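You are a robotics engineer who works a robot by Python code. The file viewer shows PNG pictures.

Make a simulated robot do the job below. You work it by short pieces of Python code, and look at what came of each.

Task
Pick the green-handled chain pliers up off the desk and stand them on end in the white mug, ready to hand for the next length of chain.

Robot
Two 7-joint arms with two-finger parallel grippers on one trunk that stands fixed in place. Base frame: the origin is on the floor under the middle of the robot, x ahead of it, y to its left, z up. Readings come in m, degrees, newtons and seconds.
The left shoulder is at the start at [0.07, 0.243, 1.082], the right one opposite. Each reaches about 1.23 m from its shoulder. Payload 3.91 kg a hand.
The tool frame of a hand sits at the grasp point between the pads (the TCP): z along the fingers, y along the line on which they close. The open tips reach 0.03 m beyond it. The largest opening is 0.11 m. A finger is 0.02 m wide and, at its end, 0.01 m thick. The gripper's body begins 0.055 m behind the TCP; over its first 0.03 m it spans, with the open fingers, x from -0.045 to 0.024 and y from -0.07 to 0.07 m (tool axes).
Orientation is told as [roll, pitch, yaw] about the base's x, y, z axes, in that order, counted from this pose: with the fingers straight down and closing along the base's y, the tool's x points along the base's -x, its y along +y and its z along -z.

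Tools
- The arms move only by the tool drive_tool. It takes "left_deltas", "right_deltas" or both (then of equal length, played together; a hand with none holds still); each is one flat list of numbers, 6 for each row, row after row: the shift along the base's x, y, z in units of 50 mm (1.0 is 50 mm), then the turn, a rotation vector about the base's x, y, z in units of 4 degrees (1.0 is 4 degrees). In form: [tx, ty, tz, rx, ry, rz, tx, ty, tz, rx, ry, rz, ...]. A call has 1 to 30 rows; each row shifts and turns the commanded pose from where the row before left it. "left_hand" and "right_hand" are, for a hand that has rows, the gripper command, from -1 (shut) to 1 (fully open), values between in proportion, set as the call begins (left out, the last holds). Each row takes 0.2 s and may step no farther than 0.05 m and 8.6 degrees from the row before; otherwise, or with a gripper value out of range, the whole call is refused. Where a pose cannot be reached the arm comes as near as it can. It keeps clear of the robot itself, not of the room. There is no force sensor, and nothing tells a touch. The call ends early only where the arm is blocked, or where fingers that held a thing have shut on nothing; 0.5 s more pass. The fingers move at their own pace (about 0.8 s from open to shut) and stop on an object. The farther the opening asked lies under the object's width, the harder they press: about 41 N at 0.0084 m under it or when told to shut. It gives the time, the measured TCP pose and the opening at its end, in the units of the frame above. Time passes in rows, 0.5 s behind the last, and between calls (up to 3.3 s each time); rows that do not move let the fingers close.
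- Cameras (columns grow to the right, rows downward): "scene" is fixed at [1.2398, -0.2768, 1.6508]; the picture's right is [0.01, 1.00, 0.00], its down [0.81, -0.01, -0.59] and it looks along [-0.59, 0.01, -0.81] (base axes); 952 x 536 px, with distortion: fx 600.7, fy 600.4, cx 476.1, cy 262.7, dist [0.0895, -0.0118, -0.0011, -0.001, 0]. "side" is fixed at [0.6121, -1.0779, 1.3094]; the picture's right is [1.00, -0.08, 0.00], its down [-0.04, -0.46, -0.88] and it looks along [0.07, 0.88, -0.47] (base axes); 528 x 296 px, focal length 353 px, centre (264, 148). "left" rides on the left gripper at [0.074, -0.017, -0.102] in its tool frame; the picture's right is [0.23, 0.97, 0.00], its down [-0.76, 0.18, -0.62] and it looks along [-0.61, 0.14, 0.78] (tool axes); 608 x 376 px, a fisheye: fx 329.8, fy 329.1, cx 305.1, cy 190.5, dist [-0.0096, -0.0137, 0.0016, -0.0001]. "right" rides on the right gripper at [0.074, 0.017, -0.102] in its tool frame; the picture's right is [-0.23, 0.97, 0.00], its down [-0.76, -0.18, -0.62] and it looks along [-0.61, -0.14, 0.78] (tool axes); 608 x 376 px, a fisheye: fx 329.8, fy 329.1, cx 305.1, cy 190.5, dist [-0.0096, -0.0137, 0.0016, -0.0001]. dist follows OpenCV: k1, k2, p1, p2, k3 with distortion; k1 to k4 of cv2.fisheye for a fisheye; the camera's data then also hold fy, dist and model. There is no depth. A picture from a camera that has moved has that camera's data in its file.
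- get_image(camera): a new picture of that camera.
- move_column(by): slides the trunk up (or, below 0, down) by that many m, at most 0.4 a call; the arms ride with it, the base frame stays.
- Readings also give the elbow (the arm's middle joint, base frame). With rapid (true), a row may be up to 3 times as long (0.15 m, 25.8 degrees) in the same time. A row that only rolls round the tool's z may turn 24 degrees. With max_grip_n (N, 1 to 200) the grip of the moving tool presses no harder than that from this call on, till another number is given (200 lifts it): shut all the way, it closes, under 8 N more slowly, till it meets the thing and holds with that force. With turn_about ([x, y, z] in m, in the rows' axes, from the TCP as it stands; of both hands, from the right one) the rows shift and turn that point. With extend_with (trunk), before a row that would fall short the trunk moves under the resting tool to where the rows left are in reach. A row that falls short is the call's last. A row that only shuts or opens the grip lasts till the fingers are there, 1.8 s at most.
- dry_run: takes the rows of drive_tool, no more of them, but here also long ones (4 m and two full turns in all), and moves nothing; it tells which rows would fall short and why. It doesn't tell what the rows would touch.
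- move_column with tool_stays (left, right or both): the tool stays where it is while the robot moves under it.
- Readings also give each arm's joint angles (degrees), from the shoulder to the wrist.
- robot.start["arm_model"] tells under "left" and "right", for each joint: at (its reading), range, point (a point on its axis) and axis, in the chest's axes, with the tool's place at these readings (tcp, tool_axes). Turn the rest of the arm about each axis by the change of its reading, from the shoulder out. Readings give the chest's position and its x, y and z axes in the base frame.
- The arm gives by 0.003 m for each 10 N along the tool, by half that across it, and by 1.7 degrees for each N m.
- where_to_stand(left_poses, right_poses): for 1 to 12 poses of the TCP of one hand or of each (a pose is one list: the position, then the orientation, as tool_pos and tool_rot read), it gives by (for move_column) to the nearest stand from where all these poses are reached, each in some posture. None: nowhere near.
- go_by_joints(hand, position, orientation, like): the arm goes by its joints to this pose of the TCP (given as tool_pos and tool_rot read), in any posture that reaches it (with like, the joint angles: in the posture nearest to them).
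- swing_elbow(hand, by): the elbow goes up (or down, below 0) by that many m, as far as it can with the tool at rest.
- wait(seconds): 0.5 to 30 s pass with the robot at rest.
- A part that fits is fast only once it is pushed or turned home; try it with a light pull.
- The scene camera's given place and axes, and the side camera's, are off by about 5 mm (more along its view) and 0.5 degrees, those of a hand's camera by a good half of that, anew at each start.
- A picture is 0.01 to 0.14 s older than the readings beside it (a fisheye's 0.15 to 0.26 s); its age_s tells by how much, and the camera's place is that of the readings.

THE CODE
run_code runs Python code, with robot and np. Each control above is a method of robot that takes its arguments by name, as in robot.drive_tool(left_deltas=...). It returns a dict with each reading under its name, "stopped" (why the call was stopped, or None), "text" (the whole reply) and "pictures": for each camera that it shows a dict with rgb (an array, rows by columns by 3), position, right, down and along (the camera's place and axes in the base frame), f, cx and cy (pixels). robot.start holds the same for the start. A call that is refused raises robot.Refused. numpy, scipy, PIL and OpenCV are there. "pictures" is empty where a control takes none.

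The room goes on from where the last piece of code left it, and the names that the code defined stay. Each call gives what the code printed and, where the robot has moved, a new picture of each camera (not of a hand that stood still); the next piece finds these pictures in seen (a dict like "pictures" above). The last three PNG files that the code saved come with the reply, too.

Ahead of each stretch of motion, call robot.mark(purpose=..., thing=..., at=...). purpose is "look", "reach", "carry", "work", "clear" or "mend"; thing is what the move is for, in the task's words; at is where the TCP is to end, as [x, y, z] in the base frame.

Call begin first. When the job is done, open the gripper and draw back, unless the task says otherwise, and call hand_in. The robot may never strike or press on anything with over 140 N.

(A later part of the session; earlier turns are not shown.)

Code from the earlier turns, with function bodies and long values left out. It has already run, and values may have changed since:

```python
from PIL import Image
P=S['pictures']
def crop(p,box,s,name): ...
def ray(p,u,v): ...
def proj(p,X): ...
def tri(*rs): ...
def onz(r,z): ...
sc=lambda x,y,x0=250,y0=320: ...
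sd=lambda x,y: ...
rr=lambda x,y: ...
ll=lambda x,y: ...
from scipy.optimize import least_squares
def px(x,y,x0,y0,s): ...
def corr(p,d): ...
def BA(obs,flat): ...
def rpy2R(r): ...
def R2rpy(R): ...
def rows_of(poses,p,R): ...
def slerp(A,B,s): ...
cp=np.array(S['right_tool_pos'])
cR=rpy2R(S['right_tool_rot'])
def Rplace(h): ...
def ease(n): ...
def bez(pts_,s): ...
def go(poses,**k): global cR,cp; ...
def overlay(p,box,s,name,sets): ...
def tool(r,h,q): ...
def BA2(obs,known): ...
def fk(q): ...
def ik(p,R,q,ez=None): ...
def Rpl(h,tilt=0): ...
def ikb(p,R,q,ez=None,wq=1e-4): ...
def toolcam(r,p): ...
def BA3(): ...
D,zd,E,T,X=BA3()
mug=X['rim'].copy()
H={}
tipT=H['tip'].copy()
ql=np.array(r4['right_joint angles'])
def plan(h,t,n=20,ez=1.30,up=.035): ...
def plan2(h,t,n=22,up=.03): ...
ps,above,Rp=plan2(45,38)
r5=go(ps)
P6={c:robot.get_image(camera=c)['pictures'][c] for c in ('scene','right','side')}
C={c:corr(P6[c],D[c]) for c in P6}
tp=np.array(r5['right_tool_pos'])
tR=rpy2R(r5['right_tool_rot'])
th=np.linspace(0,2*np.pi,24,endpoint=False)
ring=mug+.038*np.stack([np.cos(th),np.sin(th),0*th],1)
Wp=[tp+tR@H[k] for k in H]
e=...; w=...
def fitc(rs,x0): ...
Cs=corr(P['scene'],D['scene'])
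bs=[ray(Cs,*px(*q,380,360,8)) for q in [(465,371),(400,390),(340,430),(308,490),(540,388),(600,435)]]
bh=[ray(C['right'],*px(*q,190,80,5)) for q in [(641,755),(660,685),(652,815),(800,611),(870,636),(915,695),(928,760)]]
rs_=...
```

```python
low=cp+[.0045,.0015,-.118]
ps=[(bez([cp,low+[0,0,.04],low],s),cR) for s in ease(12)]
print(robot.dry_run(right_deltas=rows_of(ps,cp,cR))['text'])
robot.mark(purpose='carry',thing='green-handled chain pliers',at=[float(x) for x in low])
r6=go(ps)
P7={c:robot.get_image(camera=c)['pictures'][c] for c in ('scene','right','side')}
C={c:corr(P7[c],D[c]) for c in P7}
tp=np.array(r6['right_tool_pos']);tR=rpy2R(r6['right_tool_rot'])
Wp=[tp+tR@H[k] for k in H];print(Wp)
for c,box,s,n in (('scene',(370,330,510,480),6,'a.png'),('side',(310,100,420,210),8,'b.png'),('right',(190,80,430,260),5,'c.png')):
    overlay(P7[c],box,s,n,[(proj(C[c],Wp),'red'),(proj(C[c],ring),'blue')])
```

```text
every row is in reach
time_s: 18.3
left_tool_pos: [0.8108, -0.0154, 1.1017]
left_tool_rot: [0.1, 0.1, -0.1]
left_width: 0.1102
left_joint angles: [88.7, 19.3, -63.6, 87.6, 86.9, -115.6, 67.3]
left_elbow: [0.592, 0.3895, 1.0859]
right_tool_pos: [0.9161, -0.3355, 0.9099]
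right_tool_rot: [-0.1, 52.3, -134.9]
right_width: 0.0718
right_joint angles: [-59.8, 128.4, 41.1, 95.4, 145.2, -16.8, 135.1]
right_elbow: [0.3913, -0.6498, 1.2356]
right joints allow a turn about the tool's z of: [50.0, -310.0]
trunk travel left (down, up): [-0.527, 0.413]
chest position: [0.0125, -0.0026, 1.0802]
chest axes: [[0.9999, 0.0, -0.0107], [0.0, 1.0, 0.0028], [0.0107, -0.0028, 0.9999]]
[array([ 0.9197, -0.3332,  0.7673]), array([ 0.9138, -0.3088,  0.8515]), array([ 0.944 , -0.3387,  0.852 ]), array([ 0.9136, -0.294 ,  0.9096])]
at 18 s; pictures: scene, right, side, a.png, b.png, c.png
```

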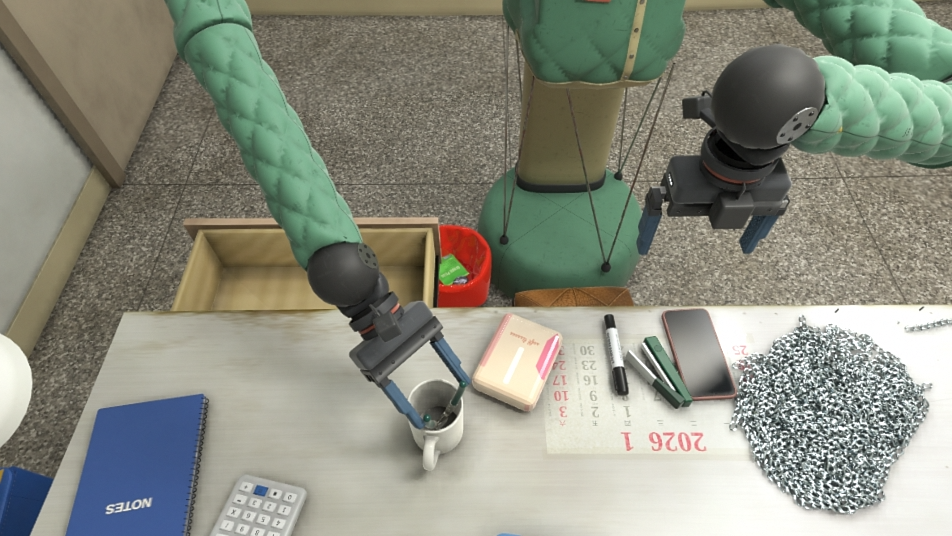

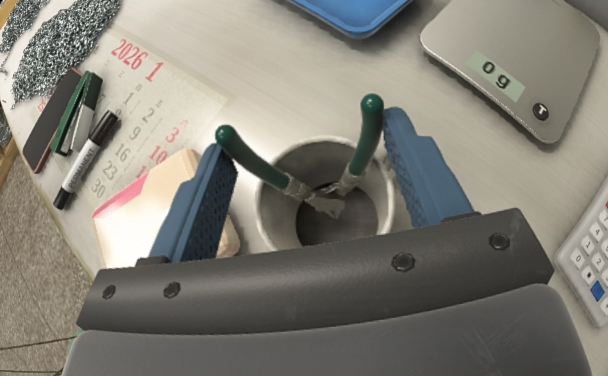

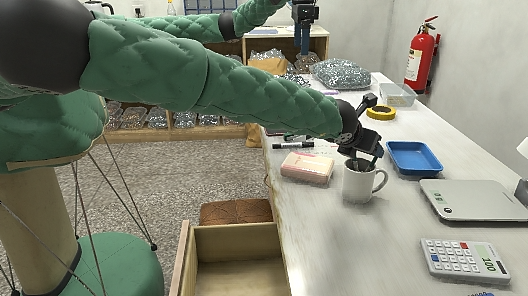

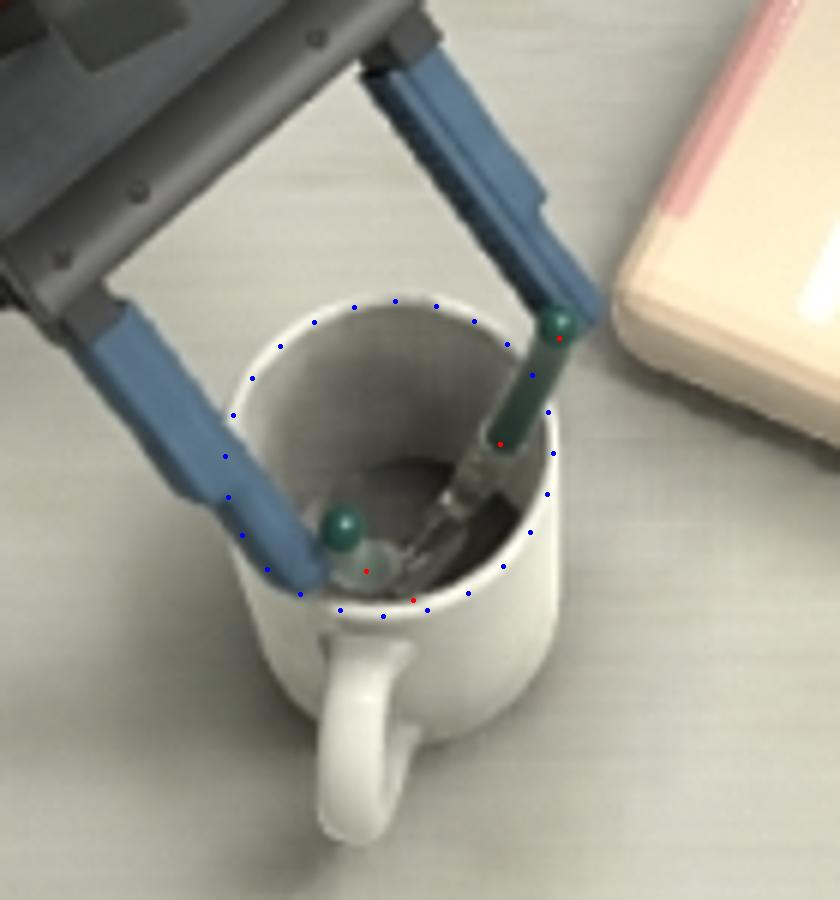

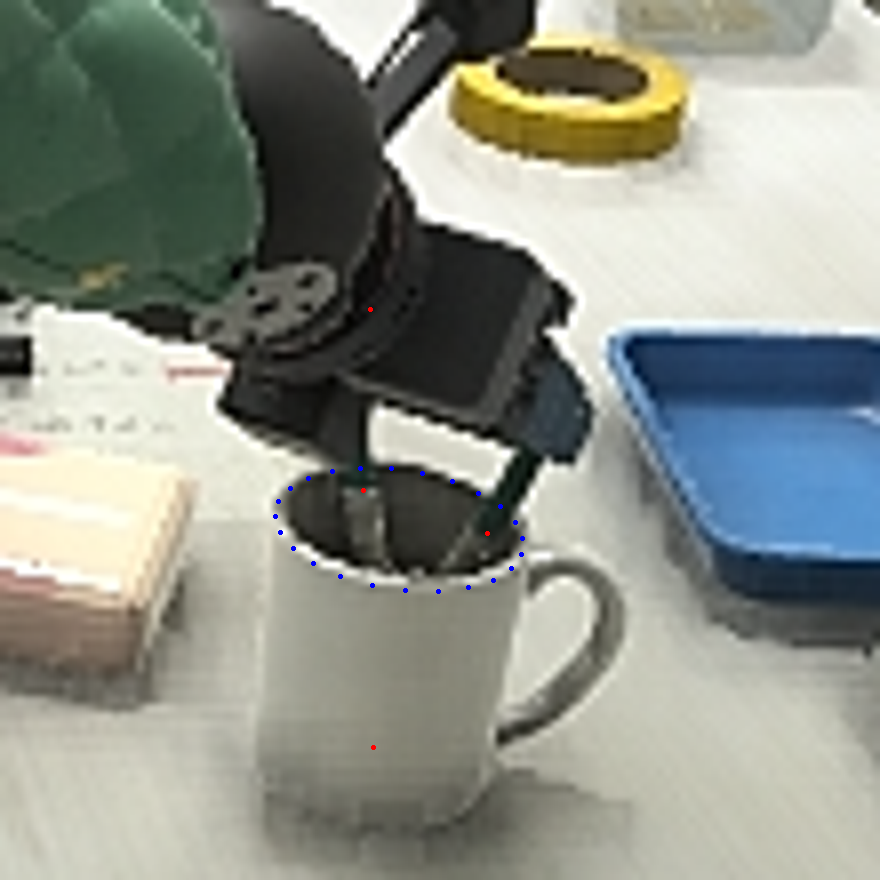

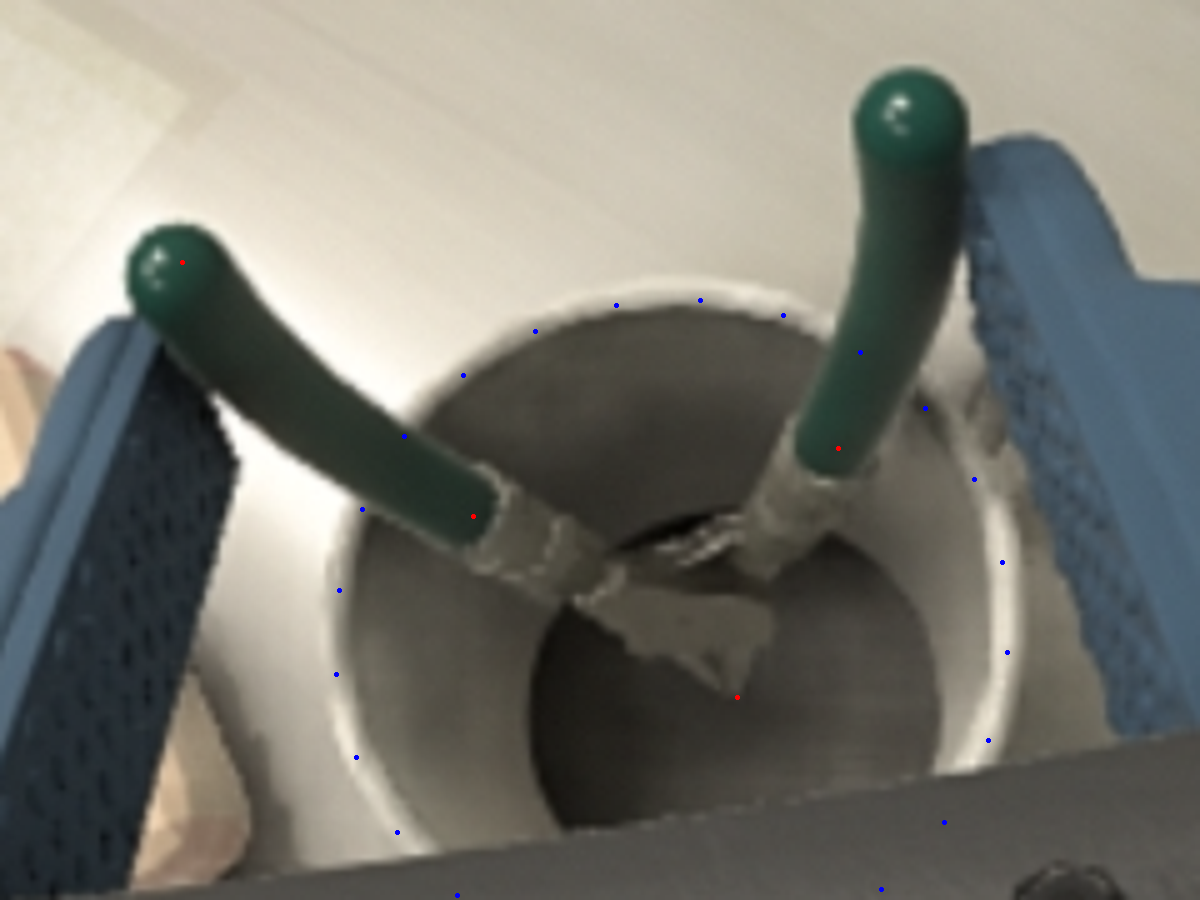

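```python
robot.mark(purpose='clear',thing='green-handled chain pliers',at=[float(x) for x in cp])
r7=go([(cp.copy(),cR)],right_hand=1)
```

```text
time_s: 18.8
left_tool_pos: [0.8111, -0.0156, 1.1014]
left_tool_rot: [0.1, 0.1, -0.1]
left_width: 0.1102
left_joint angles: [88.7, 19.2, -63.6, 87.6, 86.9, -115.6, 67.3]
left_elbow: [0.5909, 0.3886, 1.0869]
right_tool_pos: [0.9166, -0.3356, 0.9095]
right_tool_rot: [-0.4, 52.2, -135.0]
right_width: 0.1098
right_joint angles: [-59.9, 128.4, 41.3, 95.3, 145.2, -16.9, 135.1]
right_elbow: [0.3908, -0.652, 1.2351]
right joints allow a turn about the tool's z of: [50.0, -310.0]
trunk travel left (down, up): [-0.527, 0.413]
chest position: [0.0126, -0.0026, 1.0802]
chest axes: [[0.9999, 0.0, -0.0108], [0.0, 1.0, 0.0028], [0.0108, -0.0028, 0.9999]]
at 19 s; pictures: scene, right, side
```

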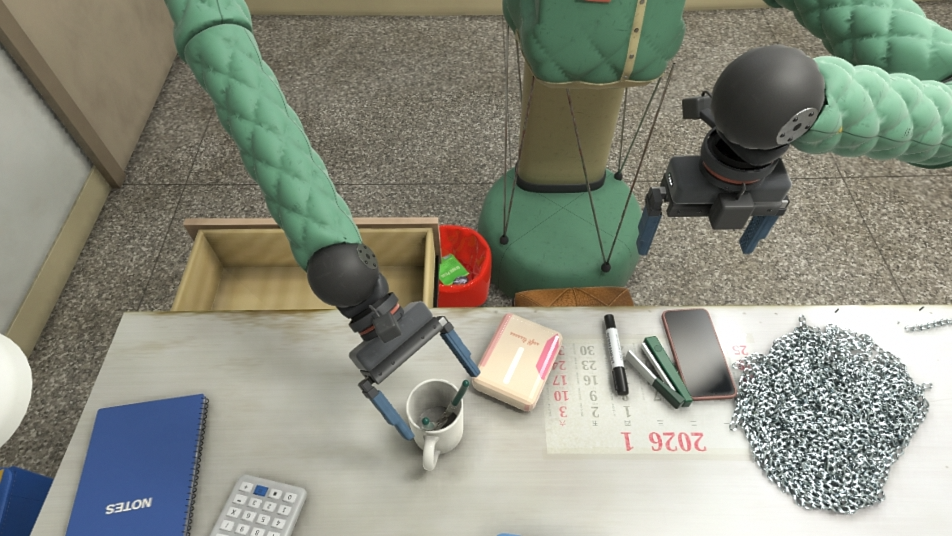

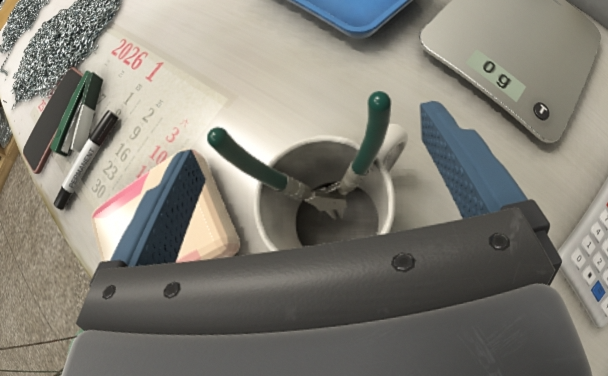

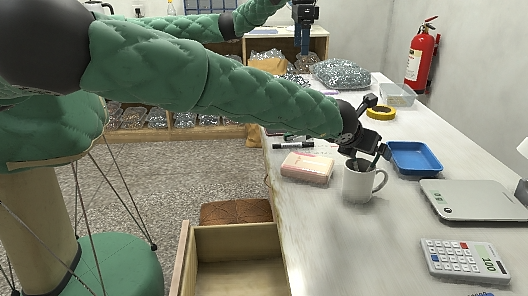

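```python
back=cp-.12*cR[:,2]+[0,0,.05]
ps=[(bez([cp,cp-.06*cR[:,2],back],s),cR) for s in ease(8)]
tx=robot.dry_run(right_deltas=rows_of(ps,cp,cR))['text'];print(tx)
if tx.startswith('every'):
    robot.mark(purpose='clear',thing='green-handled chain pliers',at=[float(x) for x in back])
    r8=go(ps)
    P8={c:robot.get_image(camera=c)['pictures'][c] for c in ('scene','right','side')}
    crop(P8['scene'],(370,340,510,480),6,'a.png');crop(P8['side'],(310,110,420,215),8,'b.png')
    df=np.abs(P8['scene']['rgb'].astype(float)-P['scene']['rgb']).max(2);Image.fromarray(np.clip(df*3,0,255).astype(np.uint8)).save('c.png')
```

```text
every row is in reach
time_s: 20.8
left_tool_pos: [0.811, -0.0156, 1.1016]
left_tool_rot: [0.1, 0.1, -0.1]
left_width: 0.1102
left_joint angles: [88.6, 19.3, -63.7, 87.5, 86.9, -115.6, 67.1]
left_elbow: [0.5903, 0.3906, 1.0832]
right_tool_pos: [0.8491, -0.4001, 1.0346]
right_tool_rot: [-0.4, 52.2, -135.0]
right_width: 0.1098
right_joint angles: [-41.2, 120.6, 33.6, 101.5, 141.7, -27.0, 140.5]
right_elbow: [0.2899, -0.6975, 1.2825]
right joints allow a turn about the tool's z of: [50.0, -330.0]
trunk travel left (down, up): [-0.527, 0.413]
chest position: [0.0111, -0.0046, 1.0807]
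chest axes: [[1.0, 0.0001, -0.0098], [-0.0001, 1.0, 0.0033], [0.0098, -0.0033, 0.9999]]
at 21 s; pictures: scene, right, side, a.png, b.png, c.png
```

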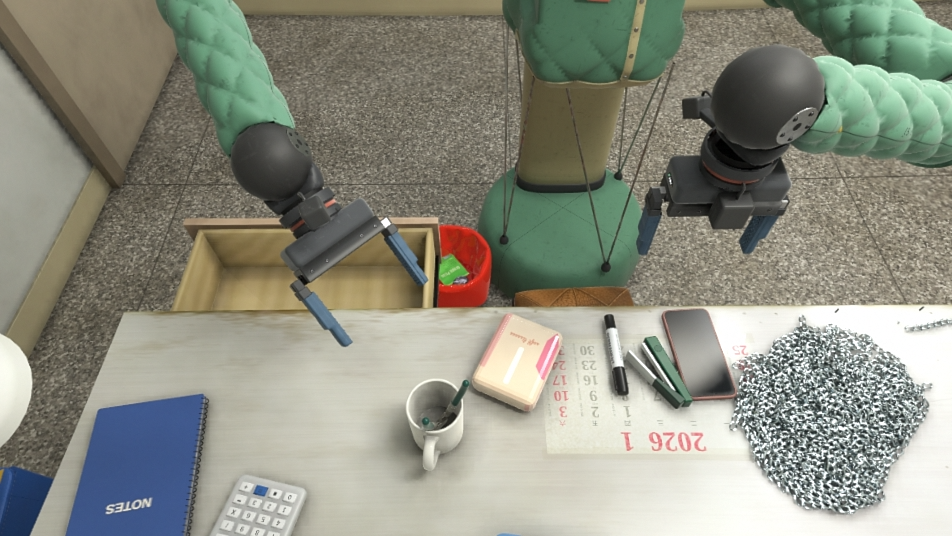

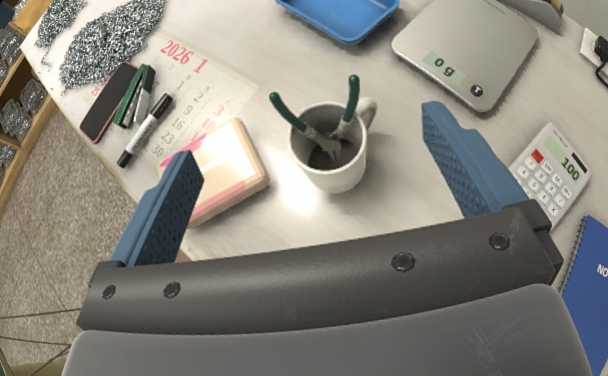

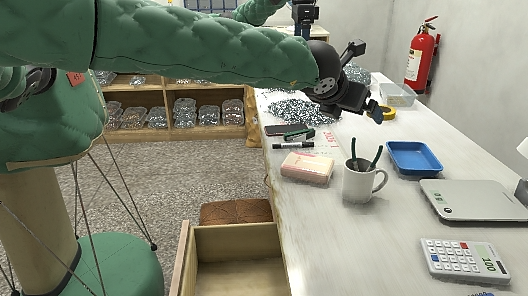

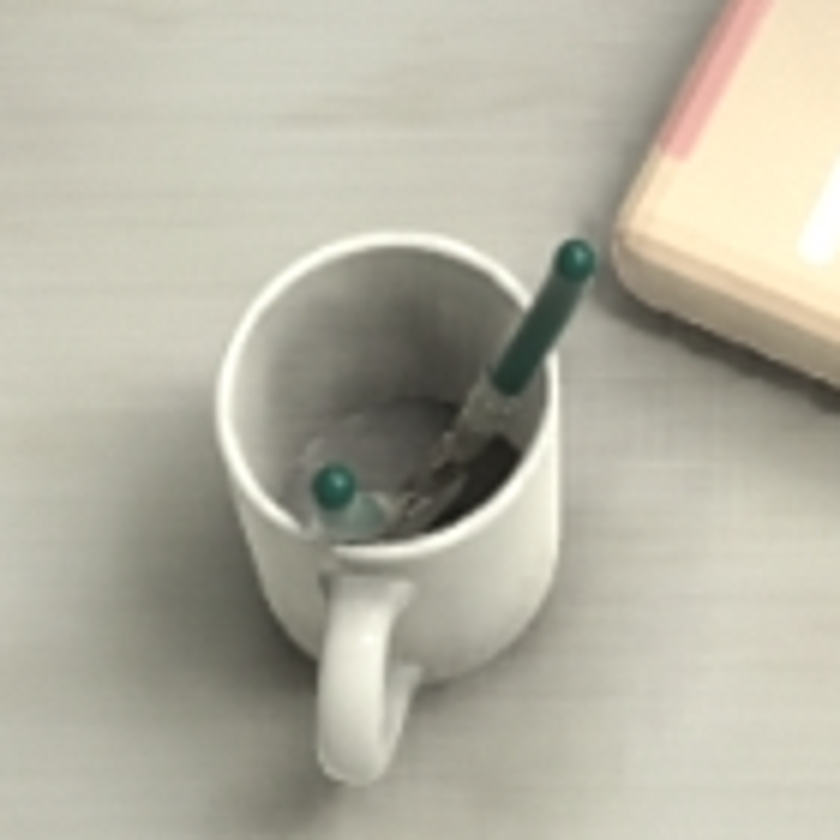

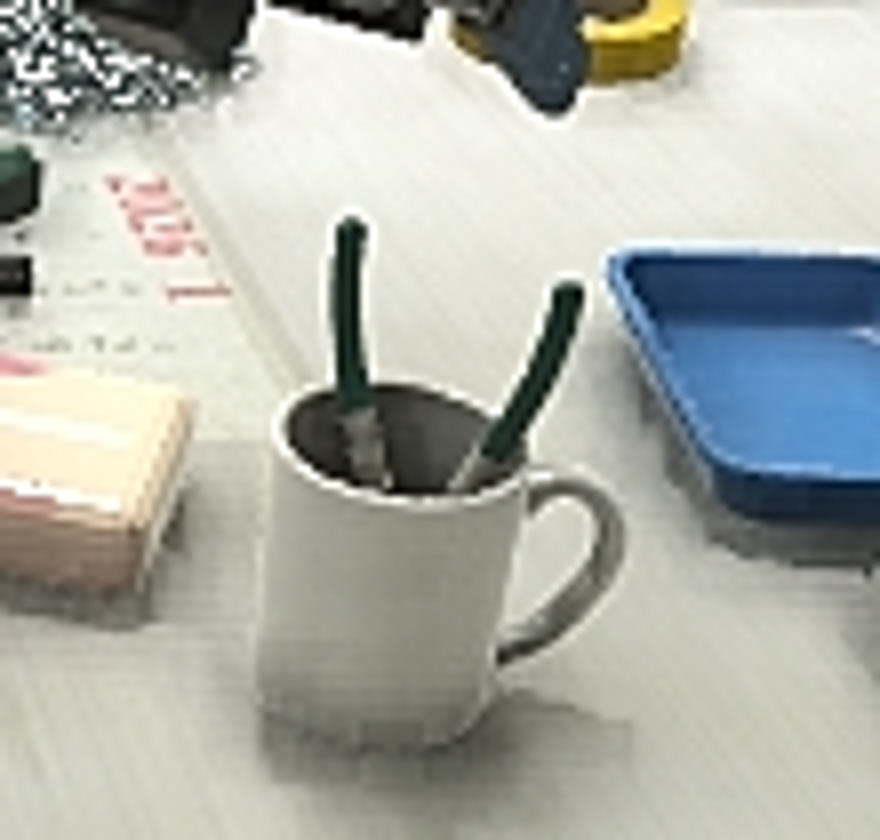

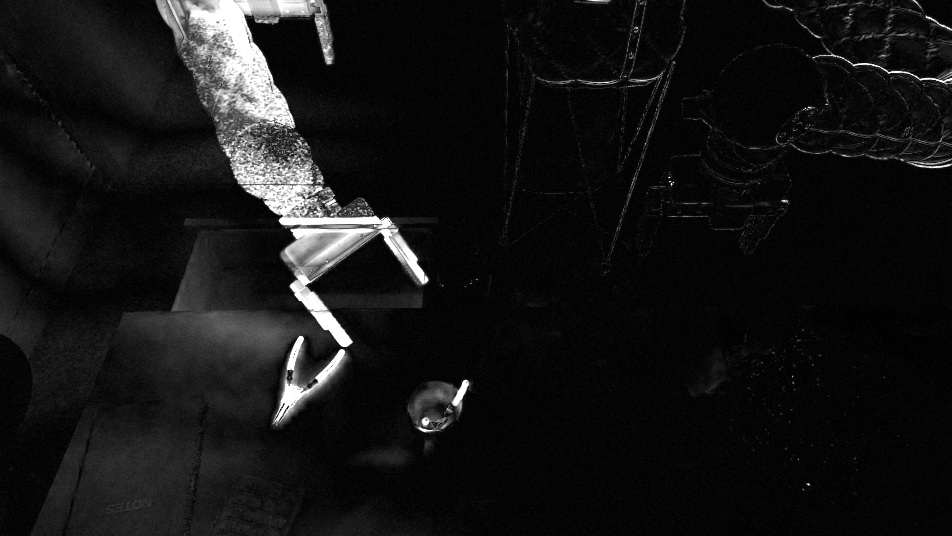

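Request:
hand_in()

```text
Handed in.
```

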